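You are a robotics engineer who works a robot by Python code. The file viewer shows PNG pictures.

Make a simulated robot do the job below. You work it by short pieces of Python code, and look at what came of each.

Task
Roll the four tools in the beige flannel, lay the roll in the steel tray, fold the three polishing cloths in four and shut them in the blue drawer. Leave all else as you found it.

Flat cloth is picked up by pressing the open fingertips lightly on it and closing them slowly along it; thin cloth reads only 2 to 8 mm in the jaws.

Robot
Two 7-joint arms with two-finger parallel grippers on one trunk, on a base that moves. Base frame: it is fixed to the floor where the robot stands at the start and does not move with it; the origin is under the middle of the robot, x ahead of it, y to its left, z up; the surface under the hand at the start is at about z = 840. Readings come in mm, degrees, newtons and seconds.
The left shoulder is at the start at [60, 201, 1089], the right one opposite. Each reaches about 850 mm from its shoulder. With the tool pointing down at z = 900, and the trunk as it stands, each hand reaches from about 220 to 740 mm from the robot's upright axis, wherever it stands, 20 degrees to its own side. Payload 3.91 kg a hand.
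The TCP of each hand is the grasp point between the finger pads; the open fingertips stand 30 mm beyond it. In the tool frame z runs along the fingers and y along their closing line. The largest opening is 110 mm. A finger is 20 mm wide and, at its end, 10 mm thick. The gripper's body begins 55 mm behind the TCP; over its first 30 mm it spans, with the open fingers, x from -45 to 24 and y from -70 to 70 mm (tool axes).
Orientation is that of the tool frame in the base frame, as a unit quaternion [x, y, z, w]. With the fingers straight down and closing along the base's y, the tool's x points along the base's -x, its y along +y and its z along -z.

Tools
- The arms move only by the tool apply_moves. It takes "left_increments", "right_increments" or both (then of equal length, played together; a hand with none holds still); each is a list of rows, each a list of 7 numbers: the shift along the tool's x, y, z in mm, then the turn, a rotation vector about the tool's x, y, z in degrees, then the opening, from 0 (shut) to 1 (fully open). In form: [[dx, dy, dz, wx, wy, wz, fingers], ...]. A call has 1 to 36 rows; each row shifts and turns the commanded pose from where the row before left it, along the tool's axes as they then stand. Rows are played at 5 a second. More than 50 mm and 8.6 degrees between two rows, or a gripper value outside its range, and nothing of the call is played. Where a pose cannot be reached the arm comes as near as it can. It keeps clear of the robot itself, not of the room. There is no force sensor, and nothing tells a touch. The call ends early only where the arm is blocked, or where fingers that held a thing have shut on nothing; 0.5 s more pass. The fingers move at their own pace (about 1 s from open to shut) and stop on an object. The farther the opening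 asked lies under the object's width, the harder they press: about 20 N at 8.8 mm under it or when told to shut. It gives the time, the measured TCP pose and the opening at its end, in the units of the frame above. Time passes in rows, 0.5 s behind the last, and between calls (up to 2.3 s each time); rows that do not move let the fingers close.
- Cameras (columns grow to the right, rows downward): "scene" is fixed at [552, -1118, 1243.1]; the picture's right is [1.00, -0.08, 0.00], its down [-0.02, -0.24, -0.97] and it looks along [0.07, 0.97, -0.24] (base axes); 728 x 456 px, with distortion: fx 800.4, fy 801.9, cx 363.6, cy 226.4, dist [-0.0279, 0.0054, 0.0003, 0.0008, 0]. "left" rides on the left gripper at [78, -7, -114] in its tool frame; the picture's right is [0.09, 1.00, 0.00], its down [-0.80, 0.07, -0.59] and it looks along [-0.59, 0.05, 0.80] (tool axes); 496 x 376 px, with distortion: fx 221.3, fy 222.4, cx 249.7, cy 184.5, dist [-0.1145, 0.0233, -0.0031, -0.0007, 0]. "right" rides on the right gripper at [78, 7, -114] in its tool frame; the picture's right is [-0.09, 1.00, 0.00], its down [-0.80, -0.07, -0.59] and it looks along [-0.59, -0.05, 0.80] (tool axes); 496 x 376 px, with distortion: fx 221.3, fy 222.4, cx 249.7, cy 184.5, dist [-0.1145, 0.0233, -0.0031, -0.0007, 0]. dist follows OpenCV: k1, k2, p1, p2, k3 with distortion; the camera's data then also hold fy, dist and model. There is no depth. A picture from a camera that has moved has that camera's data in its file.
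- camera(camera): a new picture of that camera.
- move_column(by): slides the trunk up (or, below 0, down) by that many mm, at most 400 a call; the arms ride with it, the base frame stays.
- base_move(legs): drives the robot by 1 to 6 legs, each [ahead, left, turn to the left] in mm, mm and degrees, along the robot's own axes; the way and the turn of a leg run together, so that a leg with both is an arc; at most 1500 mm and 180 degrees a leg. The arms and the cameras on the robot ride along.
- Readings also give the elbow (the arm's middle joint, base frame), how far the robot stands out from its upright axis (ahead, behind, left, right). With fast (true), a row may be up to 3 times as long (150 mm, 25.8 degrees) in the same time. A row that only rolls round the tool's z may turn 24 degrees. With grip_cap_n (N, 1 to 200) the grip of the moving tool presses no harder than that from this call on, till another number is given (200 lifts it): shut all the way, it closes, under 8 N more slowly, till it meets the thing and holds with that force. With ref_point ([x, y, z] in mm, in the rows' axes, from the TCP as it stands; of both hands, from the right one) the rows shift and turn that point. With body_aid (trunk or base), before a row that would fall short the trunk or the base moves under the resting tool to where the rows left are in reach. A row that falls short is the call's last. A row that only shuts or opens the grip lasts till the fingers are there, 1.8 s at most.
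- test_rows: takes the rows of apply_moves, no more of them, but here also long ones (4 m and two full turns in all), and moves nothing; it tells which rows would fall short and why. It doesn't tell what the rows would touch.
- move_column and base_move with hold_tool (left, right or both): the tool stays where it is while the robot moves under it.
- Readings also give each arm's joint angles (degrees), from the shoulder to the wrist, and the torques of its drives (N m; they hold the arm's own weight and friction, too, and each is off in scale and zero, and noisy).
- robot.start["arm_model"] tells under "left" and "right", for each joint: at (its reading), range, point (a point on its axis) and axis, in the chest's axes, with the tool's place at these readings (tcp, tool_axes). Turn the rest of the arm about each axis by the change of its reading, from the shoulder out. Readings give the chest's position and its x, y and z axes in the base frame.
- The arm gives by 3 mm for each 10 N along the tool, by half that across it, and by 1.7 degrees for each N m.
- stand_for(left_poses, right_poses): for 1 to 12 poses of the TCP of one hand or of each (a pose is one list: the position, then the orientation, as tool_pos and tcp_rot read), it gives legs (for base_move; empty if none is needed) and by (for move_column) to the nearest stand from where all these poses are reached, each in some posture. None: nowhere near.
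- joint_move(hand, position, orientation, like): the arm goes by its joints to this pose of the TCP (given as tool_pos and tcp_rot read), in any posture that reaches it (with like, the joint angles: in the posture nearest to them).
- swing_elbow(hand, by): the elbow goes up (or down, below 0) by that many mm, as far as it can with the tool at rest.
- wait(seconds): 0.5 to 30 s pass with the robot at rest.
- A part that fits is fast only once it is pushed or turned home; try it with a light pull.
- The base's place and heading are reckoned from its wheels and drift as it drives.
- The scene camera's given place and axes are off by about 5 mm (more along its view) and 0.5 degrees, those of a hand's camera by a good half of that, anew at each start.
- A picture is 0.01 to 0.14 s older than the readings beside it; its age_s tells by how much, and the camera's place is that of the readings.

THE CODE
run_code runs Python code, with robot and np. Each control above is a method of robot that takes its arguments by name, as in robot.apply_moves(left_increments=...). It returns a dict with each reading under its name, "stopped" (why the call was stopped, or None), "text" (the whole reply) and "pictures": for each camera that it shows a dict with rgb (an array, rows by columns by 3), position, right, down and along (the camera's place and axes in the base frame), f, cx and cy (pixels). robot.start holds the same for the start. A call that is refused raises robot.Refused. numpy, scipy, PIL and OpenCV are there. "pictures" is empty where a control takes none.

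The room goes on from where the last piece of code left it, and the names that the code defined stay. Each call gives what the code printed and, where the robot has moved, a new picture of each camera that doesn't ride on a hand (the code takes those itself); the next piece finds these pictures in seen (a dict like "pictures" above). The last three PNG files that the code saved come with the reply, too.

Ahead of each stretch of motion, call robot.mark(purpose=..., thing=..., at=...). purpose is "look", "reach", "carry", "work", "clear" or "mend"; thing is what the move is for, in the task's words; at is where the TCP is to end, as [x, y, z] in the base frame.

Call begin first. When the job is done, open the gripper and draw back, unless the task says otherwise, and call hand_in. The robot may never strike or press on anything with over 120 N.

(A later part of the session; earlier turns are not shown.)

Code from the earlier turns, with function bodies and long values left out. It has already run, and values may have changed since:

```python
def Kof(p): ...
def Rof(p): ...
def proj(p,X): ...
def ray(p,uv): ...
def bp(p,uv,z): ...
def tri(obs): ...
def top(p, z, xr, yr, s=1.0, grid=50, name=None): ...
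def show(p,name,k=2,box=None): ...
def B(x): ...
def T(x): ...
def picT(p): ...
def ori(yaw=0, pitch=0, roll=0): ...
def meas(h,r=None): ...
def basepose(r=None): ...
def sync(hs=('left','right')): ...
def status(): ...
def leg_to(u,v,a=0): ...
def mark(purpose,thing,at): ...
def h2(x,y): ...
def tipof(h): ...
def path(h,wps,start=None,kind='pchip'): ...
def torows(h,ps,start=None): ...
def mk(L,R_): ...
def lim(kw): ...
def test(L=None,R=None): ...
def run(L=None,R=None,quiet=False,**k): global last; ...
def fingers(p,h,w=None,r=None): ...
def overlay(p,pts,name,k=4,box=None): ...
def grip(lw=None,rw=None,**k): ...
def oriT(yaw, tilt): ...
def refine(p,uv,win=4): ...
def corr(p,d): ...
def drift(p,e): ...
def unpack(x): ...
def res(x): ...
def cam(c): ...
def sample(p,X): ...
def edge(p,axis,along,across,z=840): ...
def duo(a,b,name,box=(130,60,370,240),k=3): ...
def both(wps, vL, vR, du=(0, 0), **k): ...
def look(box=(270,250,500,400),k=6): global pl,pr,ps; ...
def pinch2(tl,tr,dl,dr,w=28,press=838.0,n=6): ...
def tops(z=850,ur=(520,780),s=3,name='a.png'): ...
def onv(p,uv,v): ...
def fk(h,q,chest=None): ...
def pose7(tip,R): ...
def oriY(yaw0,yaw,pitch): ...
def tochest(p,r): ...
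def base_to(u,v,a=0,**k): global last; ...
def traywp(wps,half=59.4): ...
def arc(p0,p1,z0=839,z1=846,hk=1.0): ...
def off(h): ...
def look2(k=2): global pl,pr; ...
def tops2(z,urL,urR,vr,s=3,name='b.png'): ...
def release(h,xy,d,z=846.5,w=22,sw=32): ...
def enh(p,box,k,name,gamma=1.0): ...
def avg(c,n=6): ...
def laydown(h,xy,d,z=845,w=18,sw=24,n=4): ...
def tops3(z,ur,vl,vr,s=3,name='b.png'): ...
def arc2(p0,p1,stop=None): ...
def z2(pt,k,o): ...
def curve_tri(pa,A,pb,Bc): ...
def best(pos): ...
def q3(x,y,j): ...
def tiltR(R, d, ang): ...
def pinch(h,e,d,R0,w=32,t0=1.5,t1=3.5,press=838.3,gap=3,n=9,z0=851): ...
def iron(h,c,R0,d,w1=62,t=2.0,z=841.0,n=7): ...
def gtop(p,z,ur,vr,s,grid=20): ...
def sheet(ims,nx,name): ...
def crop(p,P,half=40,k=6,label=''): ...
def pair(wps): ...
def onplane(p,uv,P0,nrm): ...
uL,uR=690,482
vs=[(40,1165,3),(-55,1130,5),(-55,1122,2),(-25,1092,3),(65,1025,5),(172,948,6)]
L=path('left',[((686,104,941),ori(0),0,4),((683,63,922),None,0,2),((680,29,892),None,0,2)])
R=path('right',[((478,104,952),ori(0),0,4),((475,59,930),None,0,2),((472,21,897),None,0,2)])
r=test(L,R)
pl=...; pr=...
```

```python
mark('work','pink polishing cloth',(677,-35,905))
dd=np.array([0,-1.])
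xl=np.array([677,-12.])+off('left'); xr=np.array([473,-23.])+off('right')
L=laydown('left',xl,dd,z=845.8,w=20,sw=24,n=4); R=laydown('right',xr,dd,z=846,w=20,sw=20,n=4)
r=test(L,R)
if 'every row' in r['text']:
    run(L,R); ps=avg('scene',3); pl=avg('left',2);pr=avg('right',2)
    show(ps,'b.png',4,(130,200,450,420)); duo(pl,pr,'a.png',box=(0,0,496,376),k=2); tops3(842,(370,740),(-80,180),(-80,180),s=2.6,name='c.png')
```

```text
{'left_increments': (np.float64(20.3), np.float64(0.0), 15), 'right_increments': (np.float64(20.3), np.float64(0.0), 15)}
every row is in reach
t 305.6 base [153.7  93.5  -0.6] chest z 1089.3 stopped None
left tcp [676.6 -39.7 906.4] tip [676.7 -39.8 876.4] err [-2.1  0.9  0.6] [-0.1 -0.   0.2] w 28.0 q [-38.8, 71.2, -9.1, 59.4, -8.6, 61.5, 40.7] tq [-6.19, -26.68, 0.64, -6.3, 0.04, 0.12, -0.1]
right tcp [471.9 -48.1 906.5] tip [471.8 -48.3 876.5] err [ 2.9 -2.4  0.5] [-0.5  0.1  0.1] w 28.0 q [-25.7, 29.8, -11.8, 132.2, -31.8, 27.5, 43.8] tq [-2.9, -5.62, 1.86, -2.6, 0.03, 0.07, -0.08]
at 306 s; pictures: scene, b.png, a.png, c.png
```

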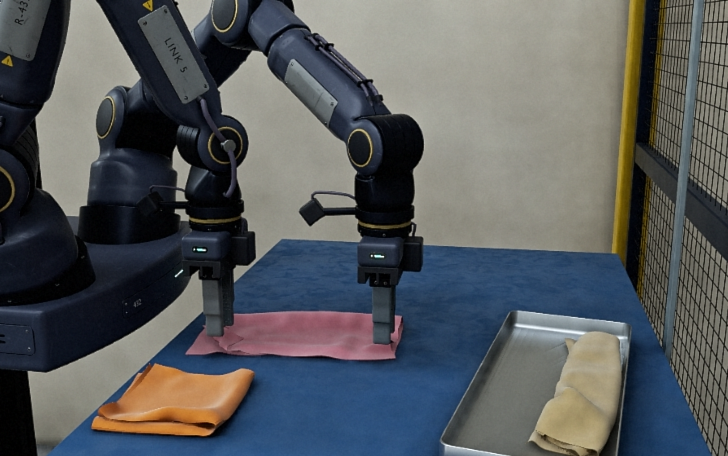

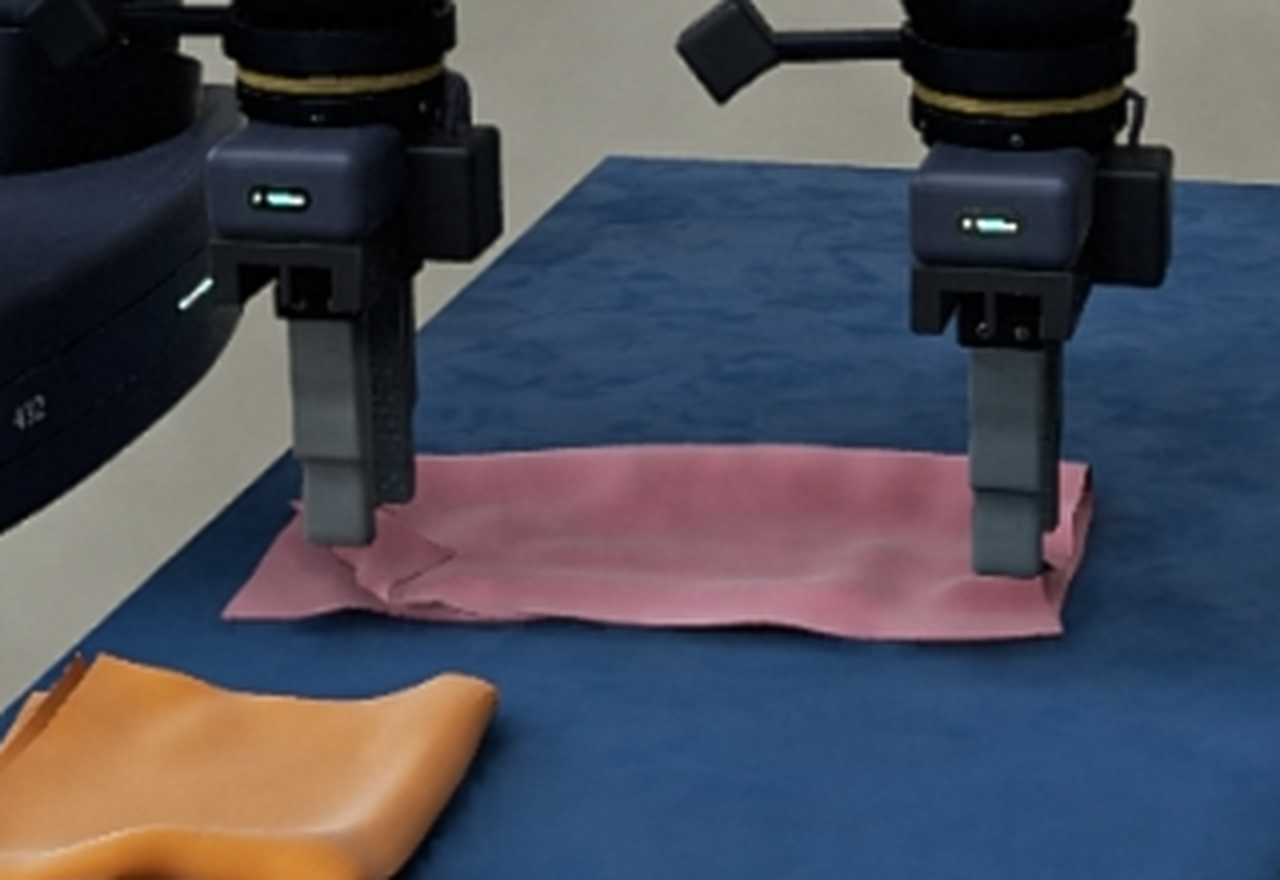

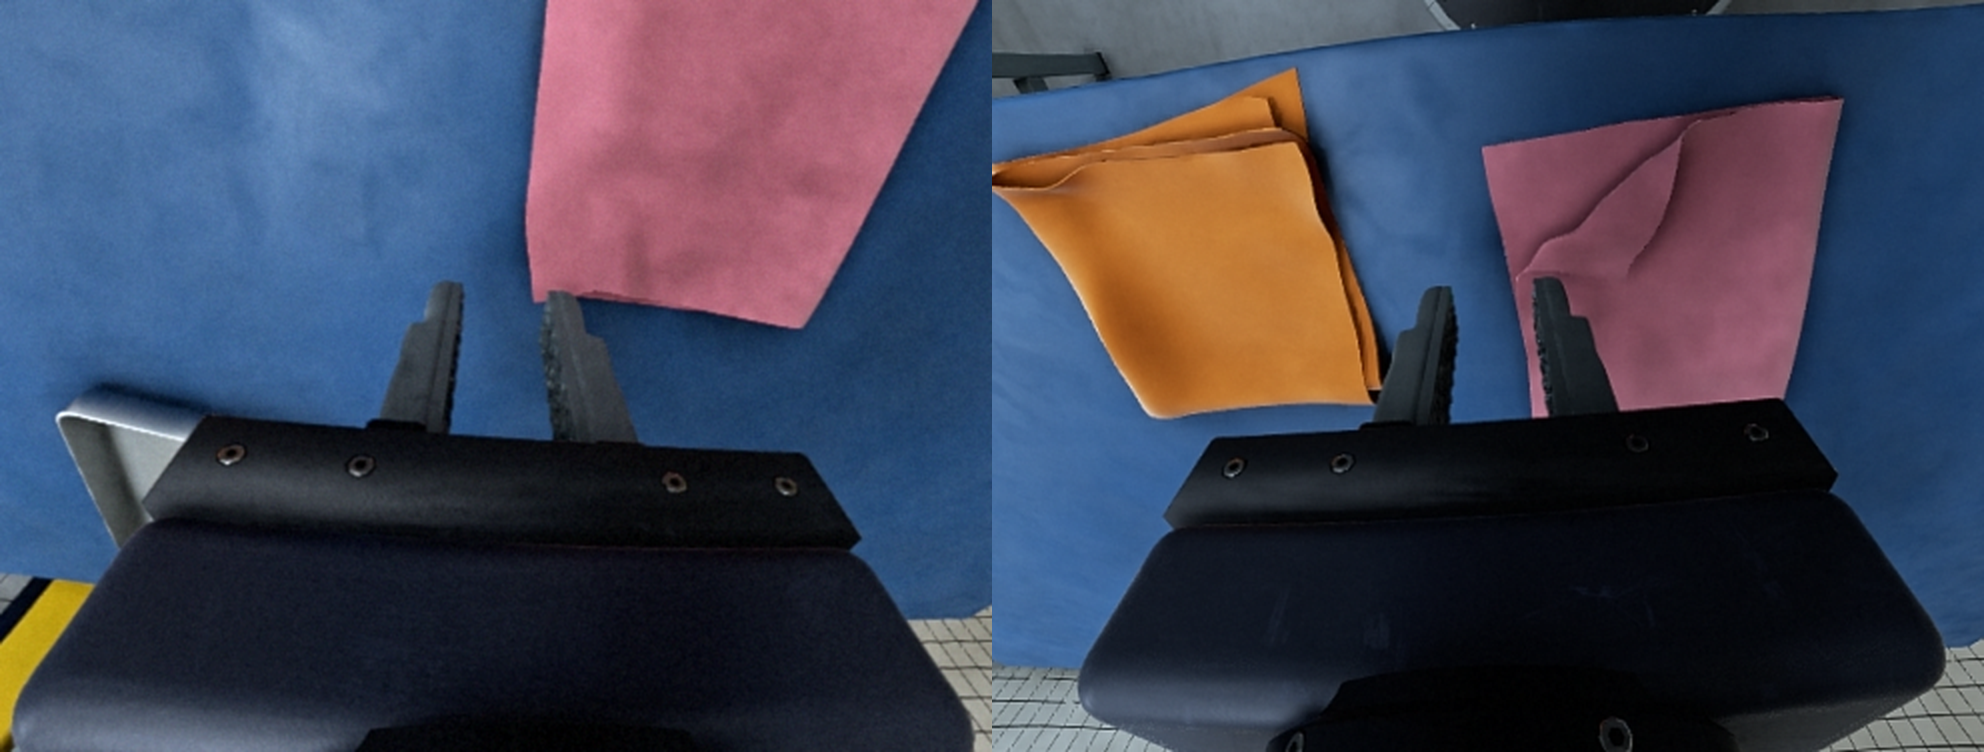

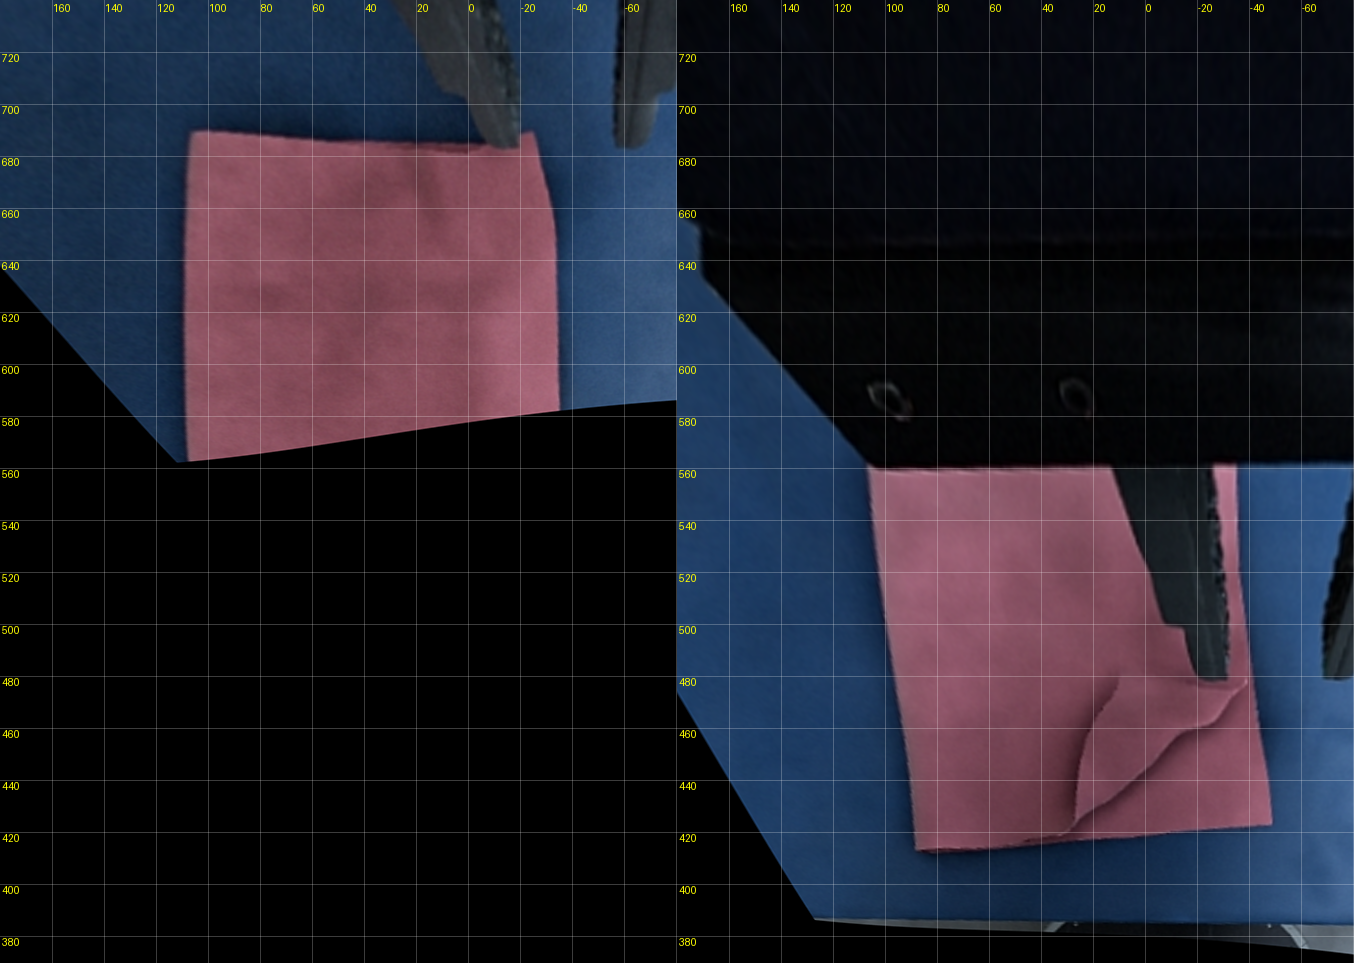

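```python
ps=avg('scene',8);pr=avg('right',8)
enh(ps,(180,310,270,365),12,'a.png',0.8); enh(pr,(235,40,365,160),9,'b.png',1.2)
print(tri([(ps,(130+452/4-.5,200+550/4-.5)),(pr,((1627-992)/2,278/2))]))
print(tri([(ps,(130+223/4-.5,200+617/4-.5)),(pr,((1483-992)/2,148/2))]))
```

```text
(array([480.7,   9.9, 843.6]), [array([ 0.2, -0.2]), array([-0.2, -0.3])])
(array([423.6, -48.2, 839.8]), [array([ 0.3, -0.1]), array([-0.3, -0.5])])
at 306 s; pictures: a.png, b.png
```

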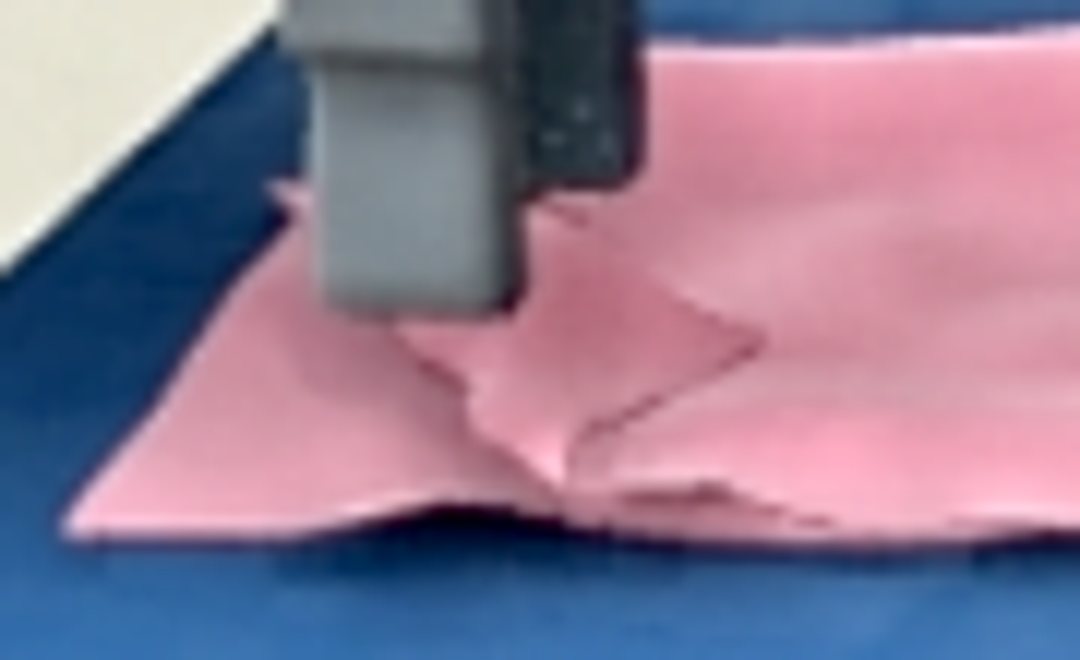

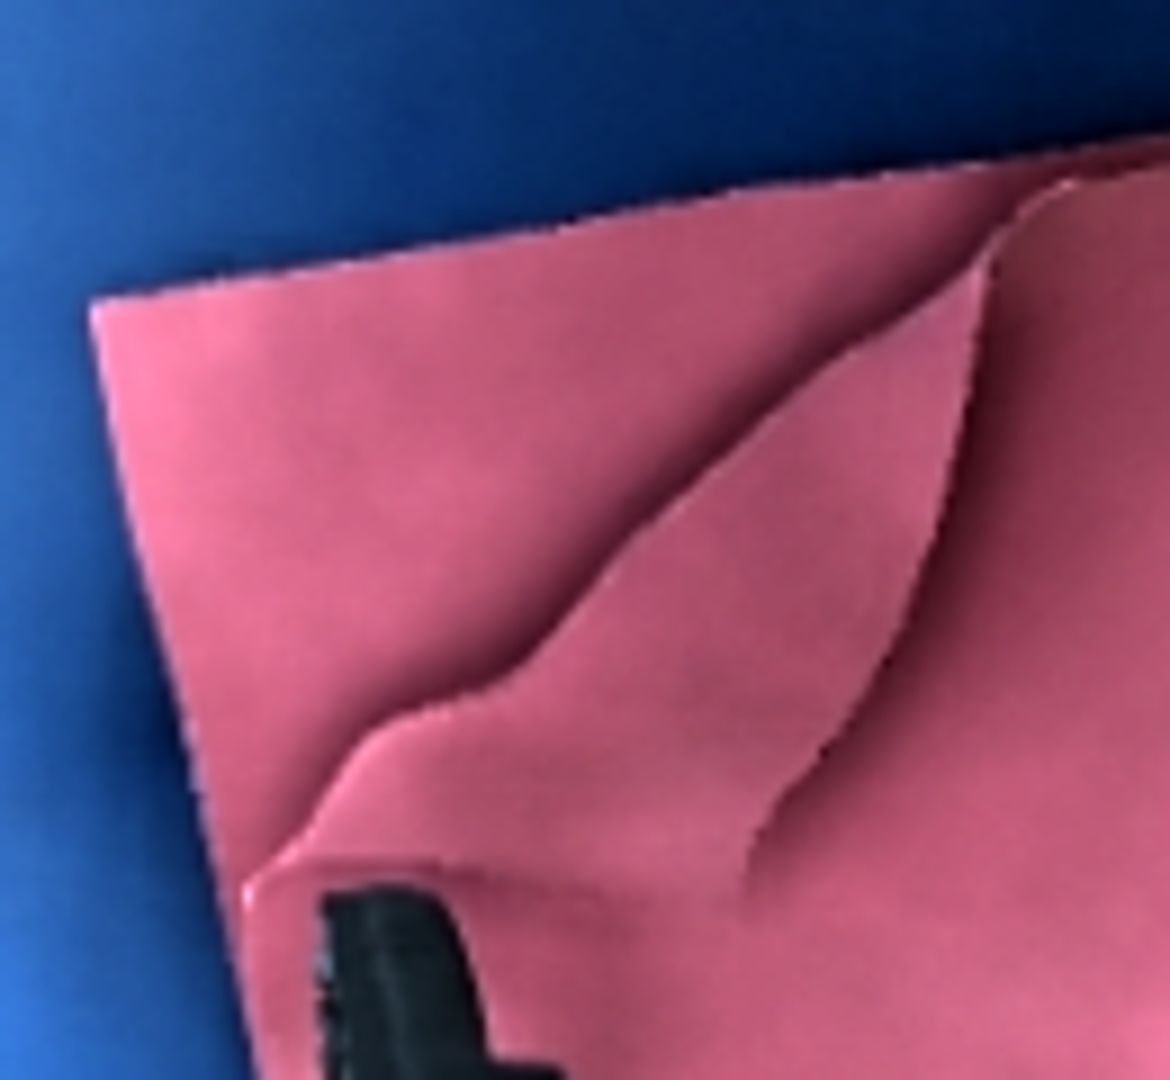

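```python
mark('work','pink polishing cloth',(455,-3,872))
d=np.array([-0.62,-0.785]); d/=np.linalg.norm(d)
c=np.array([482.5,33.])+off('right'); Ra=tiltR(ori(-38),d,1.8); z=839.6; w1=94
R=path('right',[((476,-5,880),ori(-20),14,3),((*c,866),Ra,3,3),((*c,z),Ra,3,3),(None,None,None,1)])
e=c+d*(w1-3)/2; ze=z+(w1-3)/2*np.sin(np.radians(1.8))
R+=path('right',[((*e,ze),Ra,w1,10),(None,None,None,1)],start=R[-1],kind='lin')
R+=path('right',[((*e,862),None,None,2),((e[0]+25,e[1]-3,905),ori(-20),70,3)],start=R[-1])
L=path('left',[((680,20,900),ori(-40),32,6),((678,93,885),ori(-90),32,8),(None,None,None,len(R)-14)])
r=test(L,R)
if 'every row' in r['text']:
    run(L,R); ps=avg('scene',3); pl=avg('left',2);pr=avg('right',2)
    show(ps,'b.png',4,(130,200,450,420)); duo(pl,pr,'a.png',box=(0,0,496,376),k=2); tops3(842,(370,740),(-80,180),(-80,180),s=2.6,name='c.png')
```

```text
{'left_increments': (np.float64(12.4), np.float64(6.7), 26), 'right_increments': (np.float64(20.1), np.float64(6.7), 26)}
every row is in reach
t 311.3 base [153.7  93.5  -0.6] chest z 1089.3 stopped None
left tcp [675.8  93.9 914.8] tip [675.5  93.9 884.8] err [-2.2  0.9 -0.2] [0.  0.4 0.5] w 31.0 q [-18.1, 56.6, 7.8, 79.7, -30.2, 56.5, -46.1] tq [-6.55, -23.94, 1.79, -5.22, 0.0, 0.07, -0.07]
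right tcp [479.8  -6.  935.7] tip [479.9  -6.1 905.7] err [ 3.4 -2.7  0.7] [-0.2 -0.2  0.2] w 69.8 q [-36.9, 29.1, -14.7, 127.8, -21.4, 33.8, 61.5] tq [-3.55, -5.36, 1.36, -3.6, 0.08, 0.13, 0.01]
at 311 s; pictures: scene, b.png, a.png, c.png
```

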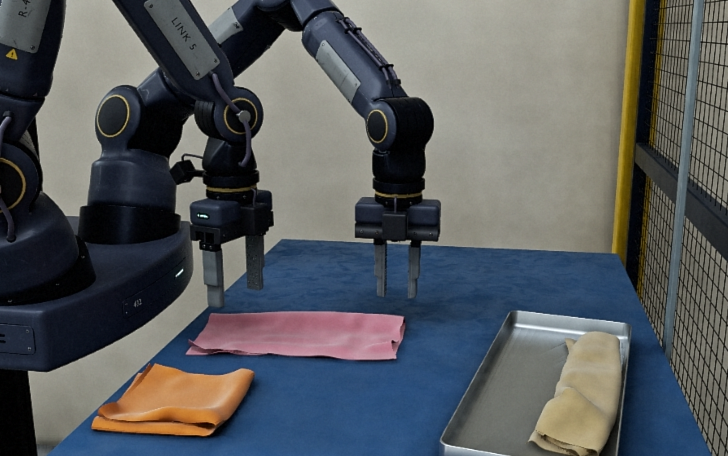

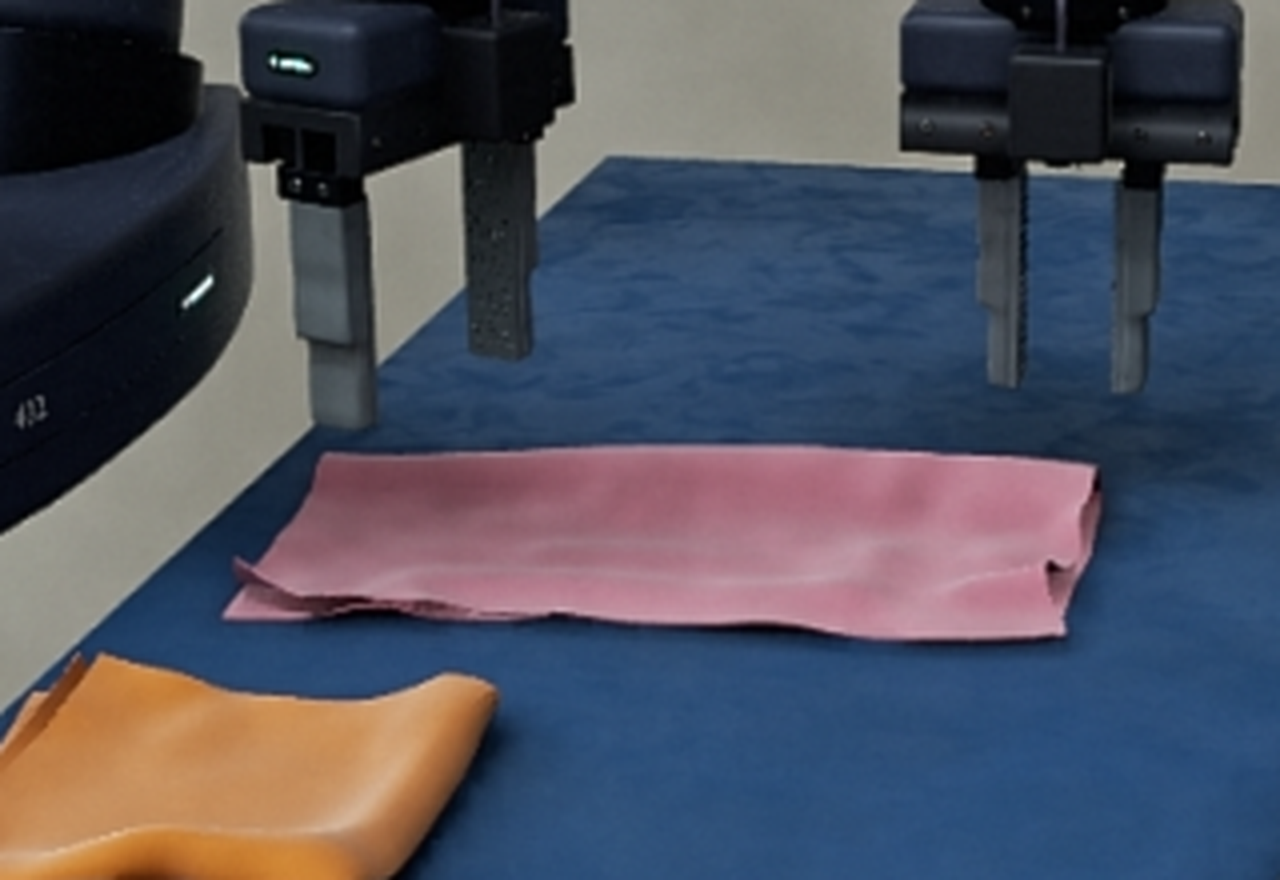

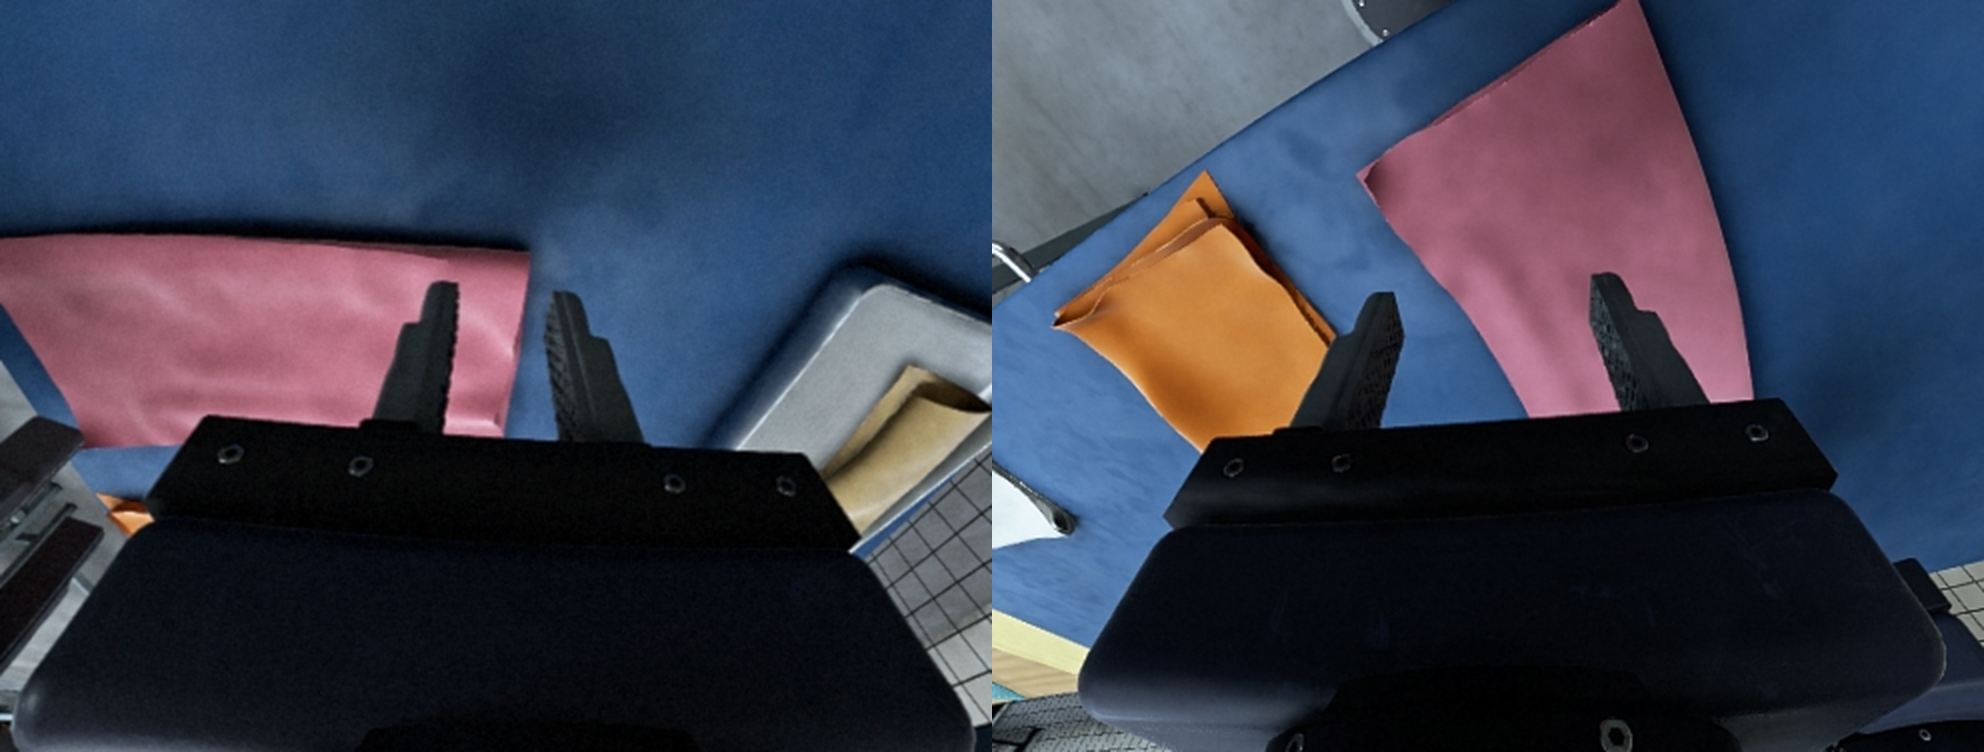

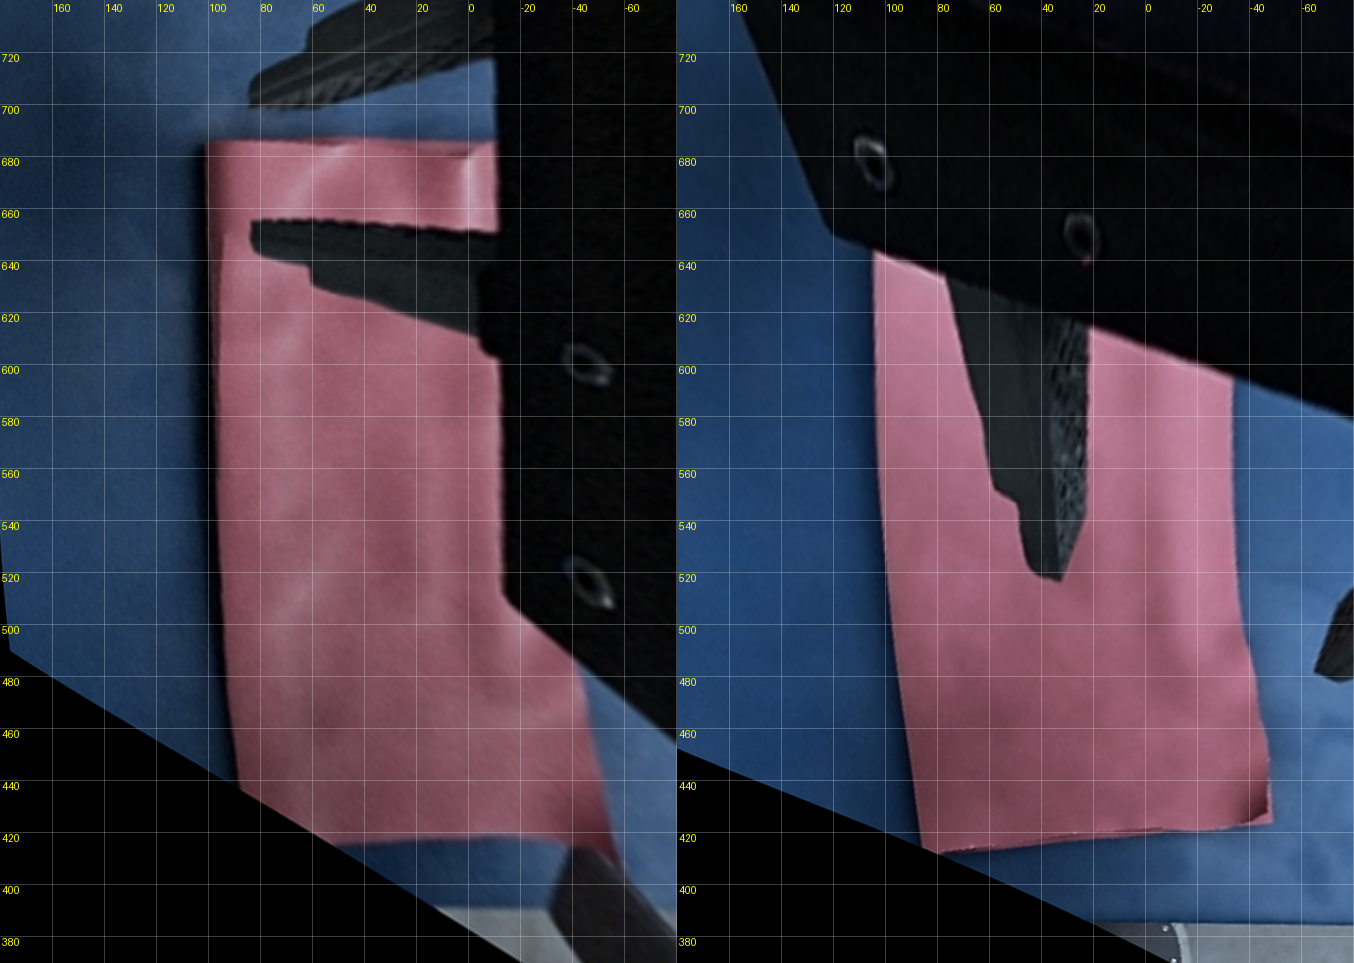

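```python
mark('work','pink polishing cloth',(657,88,917))
dI=np.array([-1.,0])
L=pinch('left',(686,90.5),dI,ori(-90),w=31,t0=2.0,t1=4.0,gap=4)
t=L[-1][0]+30*L[-1][1][:,2]
L+=path('left',[((t[0],t[1],846),None,0,1),((t[0]+1,t[1]-1,886),ori(-90),0,4)],start=L[-1])
R=path('right',[((570,-45,915),ori(40),45,8),((645,-35,900),ori(85),34,7),((671,-14,886),ori(90),34,4),(None,None,None,len(L)-19)])
r=test(L,R)
if 'every row' in r['text']:
    run(L,R); ps=avg('scene',3); pl=avg('left',3);pr=avg('right',3)
    show(ps,'b.png',6,(260,260,450,390)); duo(pl,pr,'a.png',box=(70,30,430,250),k=3); top(pr,842,(560,730),(-60,60),6,grid=10,name='c.png')
```

```text
{'left_increments': (np.float64(13.6), np.float64(1.0), 23), 'right_increments': (np.float64(15.1), np.float64(7.5), 23)}
every row is in reach
t 316.4 base [153.7  93.5  -0.6] chest z 1089.3 stopped None
left tcp [659.5  89.6 915.7] tip [659.4  89.5 885.7] err [-2.7  1.  -0.3] [-0.2  0.1  0.3] w 2.5 q [-19.2, 54.9, 7.7, 83.7, -30.4, 54.4, -44.1] tq [-6.26, -23.94, 1.87, -5.6, -0.06, -0.03, -0.05]
right tcp [674.5 -16.1 916.2] tip [674.4 -16.4 886.2] err [ 3.5 -2.1  0.2] [-0.5  0.1  0.1] w 35.5 q [-5.3, 49.3, 11.7, 87.8, -36.3, 54.7, -53.1] tq [-6.1, -11.14, 3.32, -4.74, 0.0, 0.17, -0.04]
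at 317 s; pictures: scene, b.png, c.png
```

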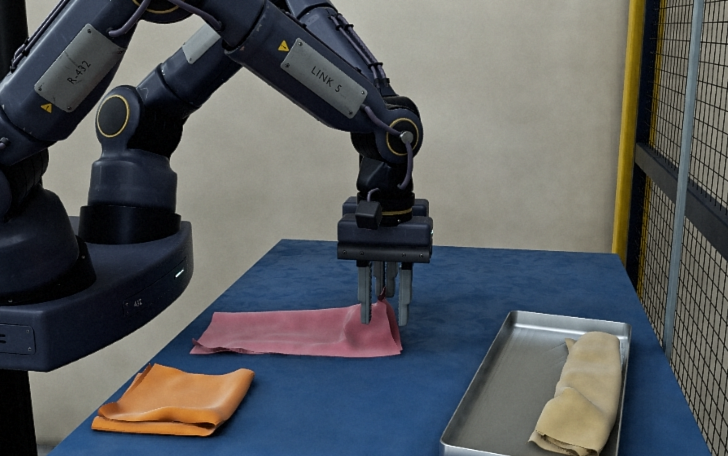

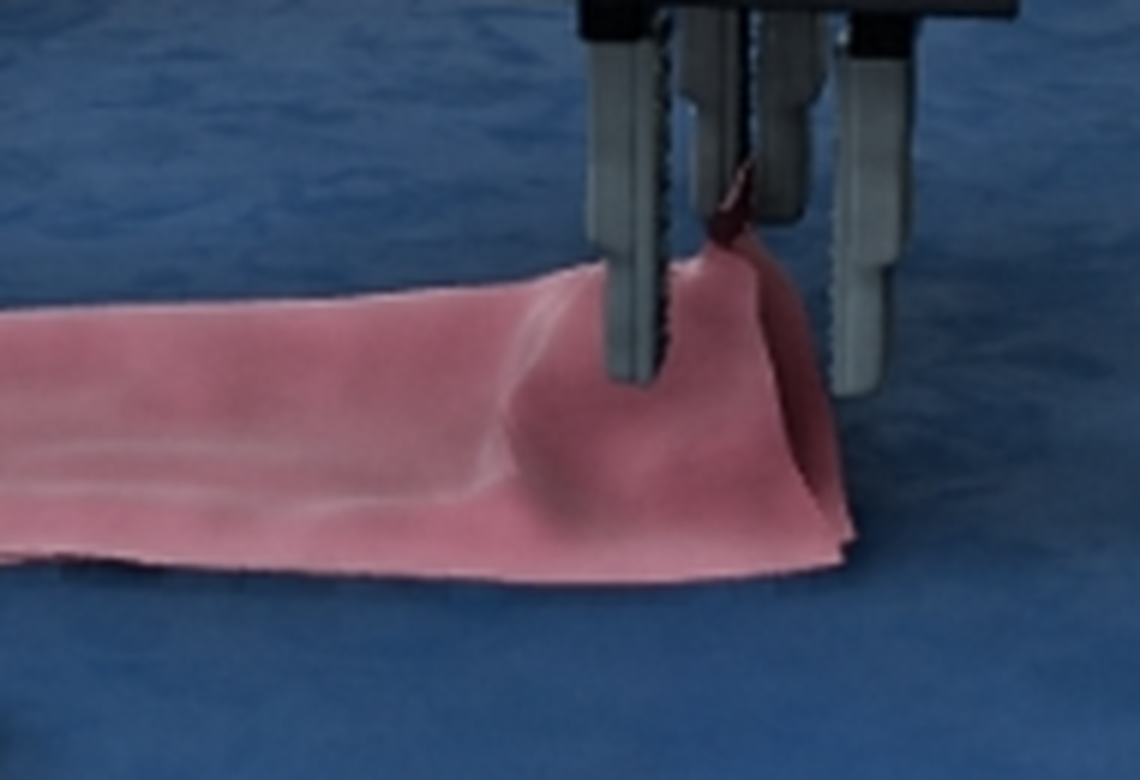

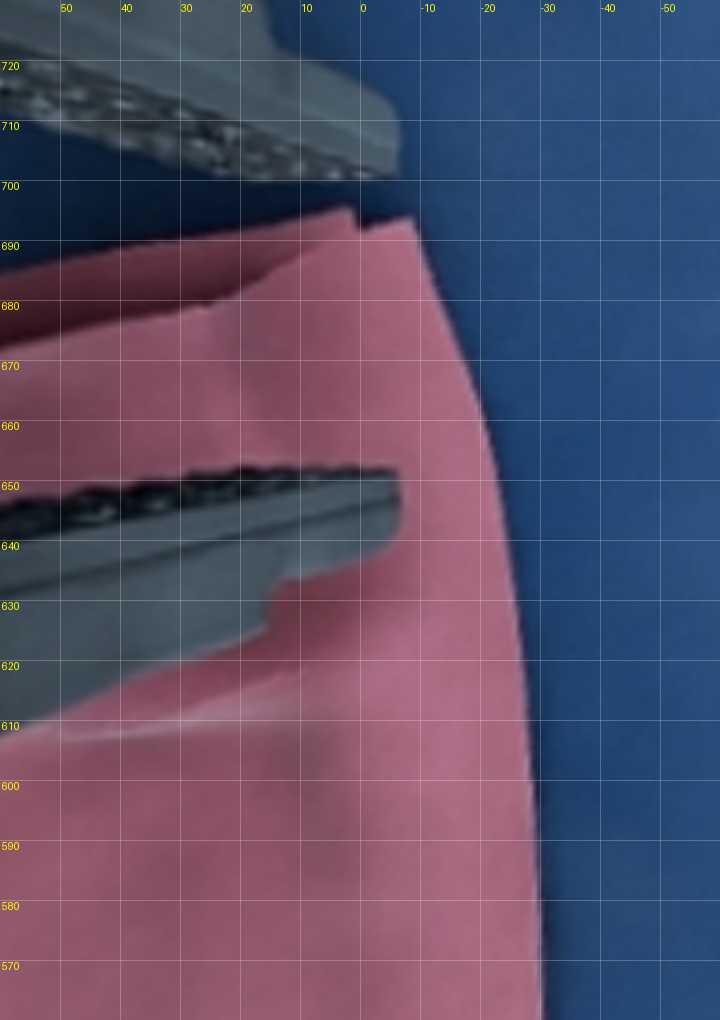

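```python
ut=proj(pr,np.array([[693.7,-8.7,842]]))[0]; ub=proj(pr,np.array([[695.5,1.7,842]]))[0]
print('top',tri([(pr,ut),(ps,(260+843/6-.5,260+563/6-.5))]))
print('bot',tri([(pr,ub),(ps,(260+857/6-.5,260+537/6-.5))]))
for P_ in [(692,18),(689.5,35),(686,50)]:
    uv=proj(pr,np.array([[*P_,842.]]))[0]
    for z in (846,852,860,868):
        X=bp(pr,uv,z)[0]; print(P_,X.round(0),((proj(ps,X[None])[0]+.5-260)*6).round(0))
print(off('right'),off('left'))
```

```text
top (array([693.8,  -9.2, 843.2]), [array([-0.2,  0.1]), array([-0.2,  0. ])])
bot (array([695.4,   0.2, 845.3]), [array([-0.4,  0.2]), array([-0.3,  0.1])])
(692, 18) [692.  16. 846.] [847. 505.]
(692, 18) [691.  12. 852.] [841. 485.]
(692, 18) [690.   7. 860.] [834. 458.]
(692, 18) [689.   3. 868.] [827. 430.]
(689.5, 35) [689.  32. 846.] [845. 476.]
(689.5, 35) [688.  28. 852.] [840. 457.]
(689.5, 35) [687.  23. 860.] [833. 431.]
(689.5, 35) [687.  17. 868.] [826. 405.]
(686, 50) [686.  47. 846.] [838. 450.]
(686, 50) [685.  42. 852.] [833. 432.]
(686, 50) [684.  36. 860.] [827. 408.]
(686, 50) [684.  30. 868.] [820. 383.]
[-3.5  2.1] [ 2.7 -1. ]
at 317 s; pictures: none, as the robot has not moved
```

```python
mark('work','pink polishing cloth',(664,-5,900))
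dR=np.array([-0.975,-0.22]); dR/=np.linalg.norm(dR)
R=pinch('right',(693,9),dR,ori(102.5),w=33,t0=1.4,t1=3.5,gap=5,z0=862,press=838.6)
tl=tipof('left')
L=path('left',[((tl[0],tl[1],884),ori(-88,0,-9),0,3)])
t=R[-1][0]+30*R[-1][1][:,2]
R+=path('right',[((t[0],t[1],846),None,0,1),((t[0]-4,t[1]-7,872),ori(95),0,3),(None,None,0,1)],start=R[-1])
L+=path('left',[(None,None,0,len(R)-len(L))],start=L[-1])
r=test(L,R)
if 'every row' in r['text']:
    run(L,R); ps=avg('scene',3); pl=avg('left',3);pr=avg('right',3)
    show(ps,'b.png',6,(260,260,450,390)); duo(pl,pr,'a.png',box=(70,30,430,250),k=3); tops3(842,(370,740),(-80,180),(-80,180),s=2.6,name='c.png')
```

```text
{'left_increments': (np.float64(1.8), np.float64(3.1), 23), 'right_increments': (np.float64(14.2), np.float64(4.2), 23)}
every row is in reach
t 321.9 base [153.7  93.5  -0.6] chest z 1089.2 stopped None
left tcp [659.2  94.2 913.3] tip [659.1  89.3 883.7] err [-3.1  0.9 -0.3] [-0.3  0.2  0.4] w 2.5 q [-12.5, 52.6, 11.5, 87.6, -26.6, 47.3, -47.7] tq [-6.83, -22.55, 2.22, -4.74, 0.02, -0.25, -0.04]
right tcp [661.3  -4.2 902.8] tip [661.4  -4.5 872.8] err [ 3.1 -2.1  0.8] [-0.5 -0.2  0.4] w 2.5 q [-5.2, 50.1, 13.1, 90.8, -39.1, 52.2, -54.1] tq [-6.01, -11.11, 3.49, -4.28, -0.03, 0.15, -0.04]
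at 322 s; pictures: scene, b.png, c.png
```

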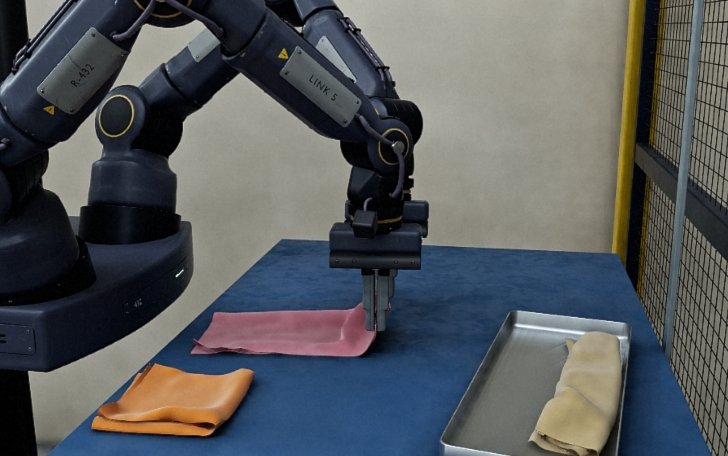

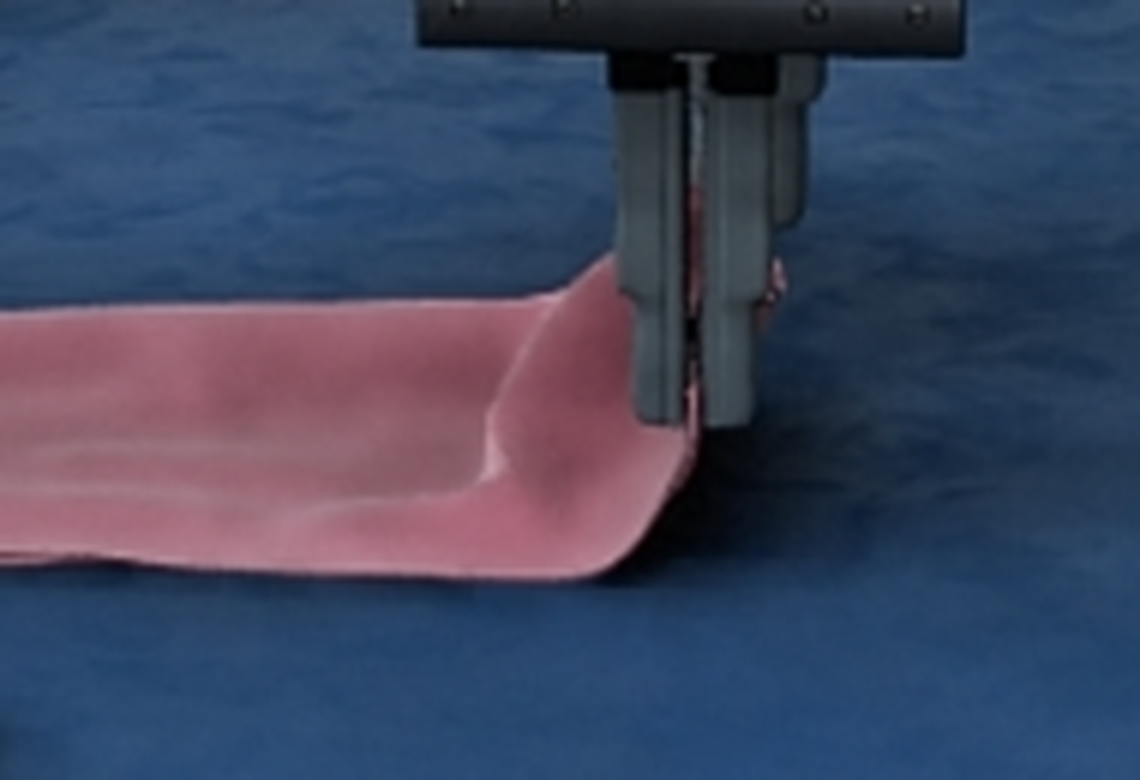

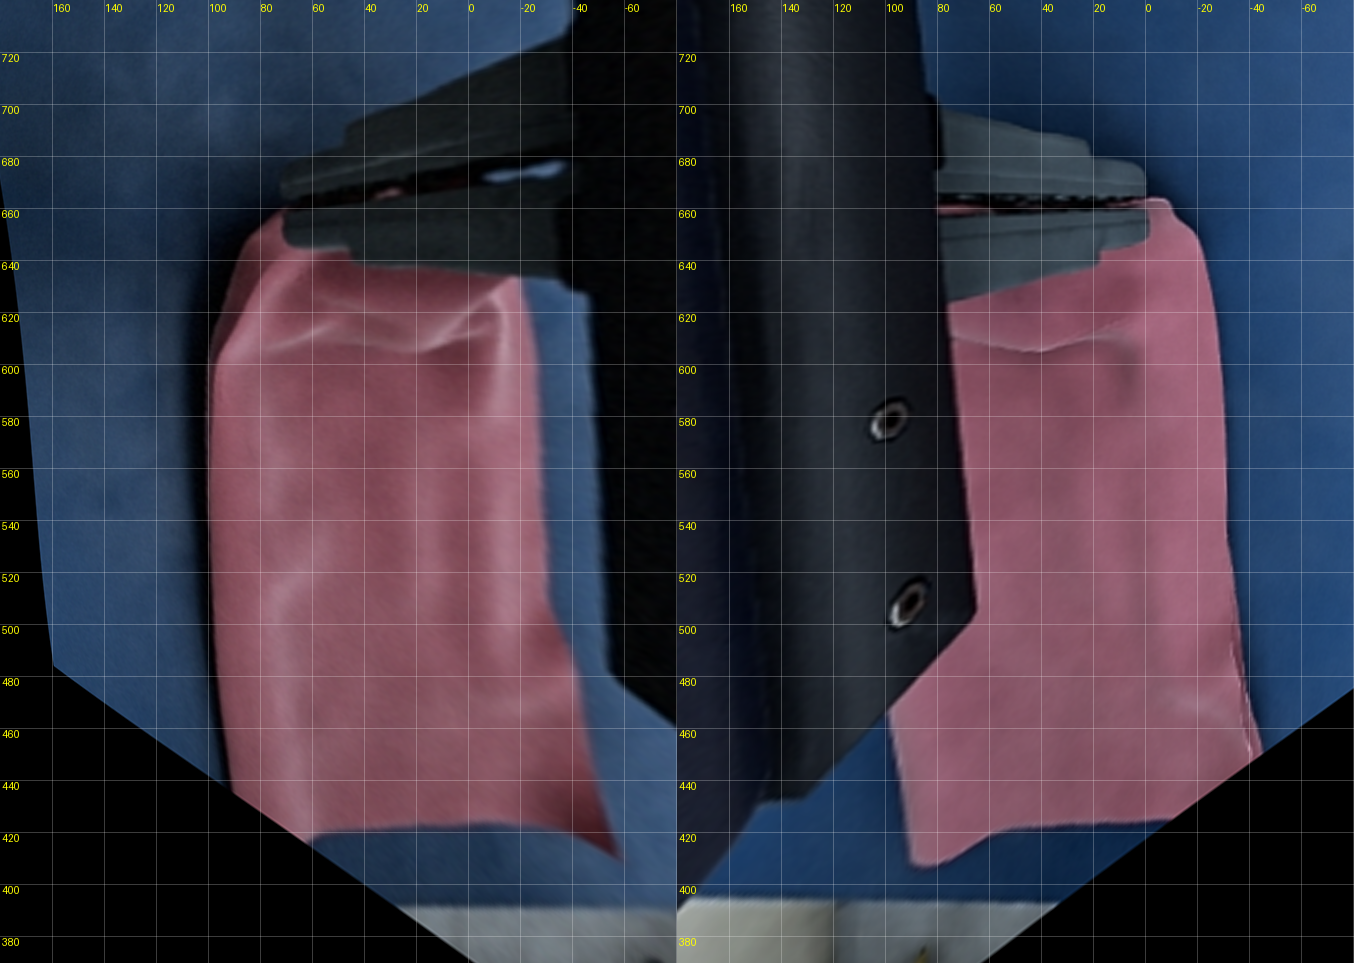

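```python
mark('work','pink polishing cloth',(449,74,876))
pL0,pL1=np.array([661.,88]),np.array([451.,73])
pR0,pR1=np.array([660.,-8]),np.array([456.,-28])
aL=arc2(pL0,pL1); aR=arc2(pR0,pR1)
wl=[(aL[1][0],ori(-86),0,4)]+[(p,ori(-85),0,n) for p,n in aL[2:]]
wr=[(aR[1][0]+np.array([0,-4,0]),ori(95),0,4)]+[(p+np.array([0,-4+2*i,0]),None,0,n) for i,(p,n) in enumerate(aR[2:])]
L=path('left',wl);R=path('right',wr)
print([np.round(w_[0]) for w_ in wl],[np.round(w_[0]) for w_ in wr])
r=test(L,R)
if 'every row' in r['text']:
    run(L,R); pl=avg('left',3);pr=avg('right',3); ps=avg('scene',3)
    show(ps,'c.png',6,(160,260,350,390))
    duo(pl,pr,'a.png',box=(70,30,430,250),k=2); tops3(842,(380,640),(-80,140),(-90,130),s=3)
```

```text
[array([604.,  84., 905.]), array([556.,  80., 930.]), array([518.,  78., 915.]), array([487.,  76., 887.])] [array([605., -17., 903.]), array([558., -22., 928.]), array([521., -24., 913.]), array([491., -25., 886.])]
{'left_increments': (np.float64(21.5), np.float64(2.3), 11), 'right_increments': (np.float64(20.9), np.float64(0.0), 11)}
every row is in reach
t 325.2 base [153.7  93.5  -0.6] chest z 1089.1 stopped None
left tcp [484.8  75.1 918.5] tip [484.6  75.1 888.5] err [-1.9 -0.4  1.2] [0.  0.4 0.1] w 2.5 q [-34.0, 42.7, 5.7, 115.9, -31.4, 39.1, -17.9] tq [-3.61, -17.32, 1.3, -3.72, 0.03, 0.37, -0.14]
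right tcp [493.8 -26.7 916.8] tip [493.9 -26.9 886.8] err [ 3.1 -2.1  0.7] [-0.4 -0.1  0.4] w 2.5 q [-9.1, 31.3, 11.1, 126.9, -44.0, 37.7, -38.3] tq [-3.59, -6.87, 2.4, -2.86, -0.09, 0.32, -0.04]
at 325 s; pictures: scene, c.png, a.png, b.png
```

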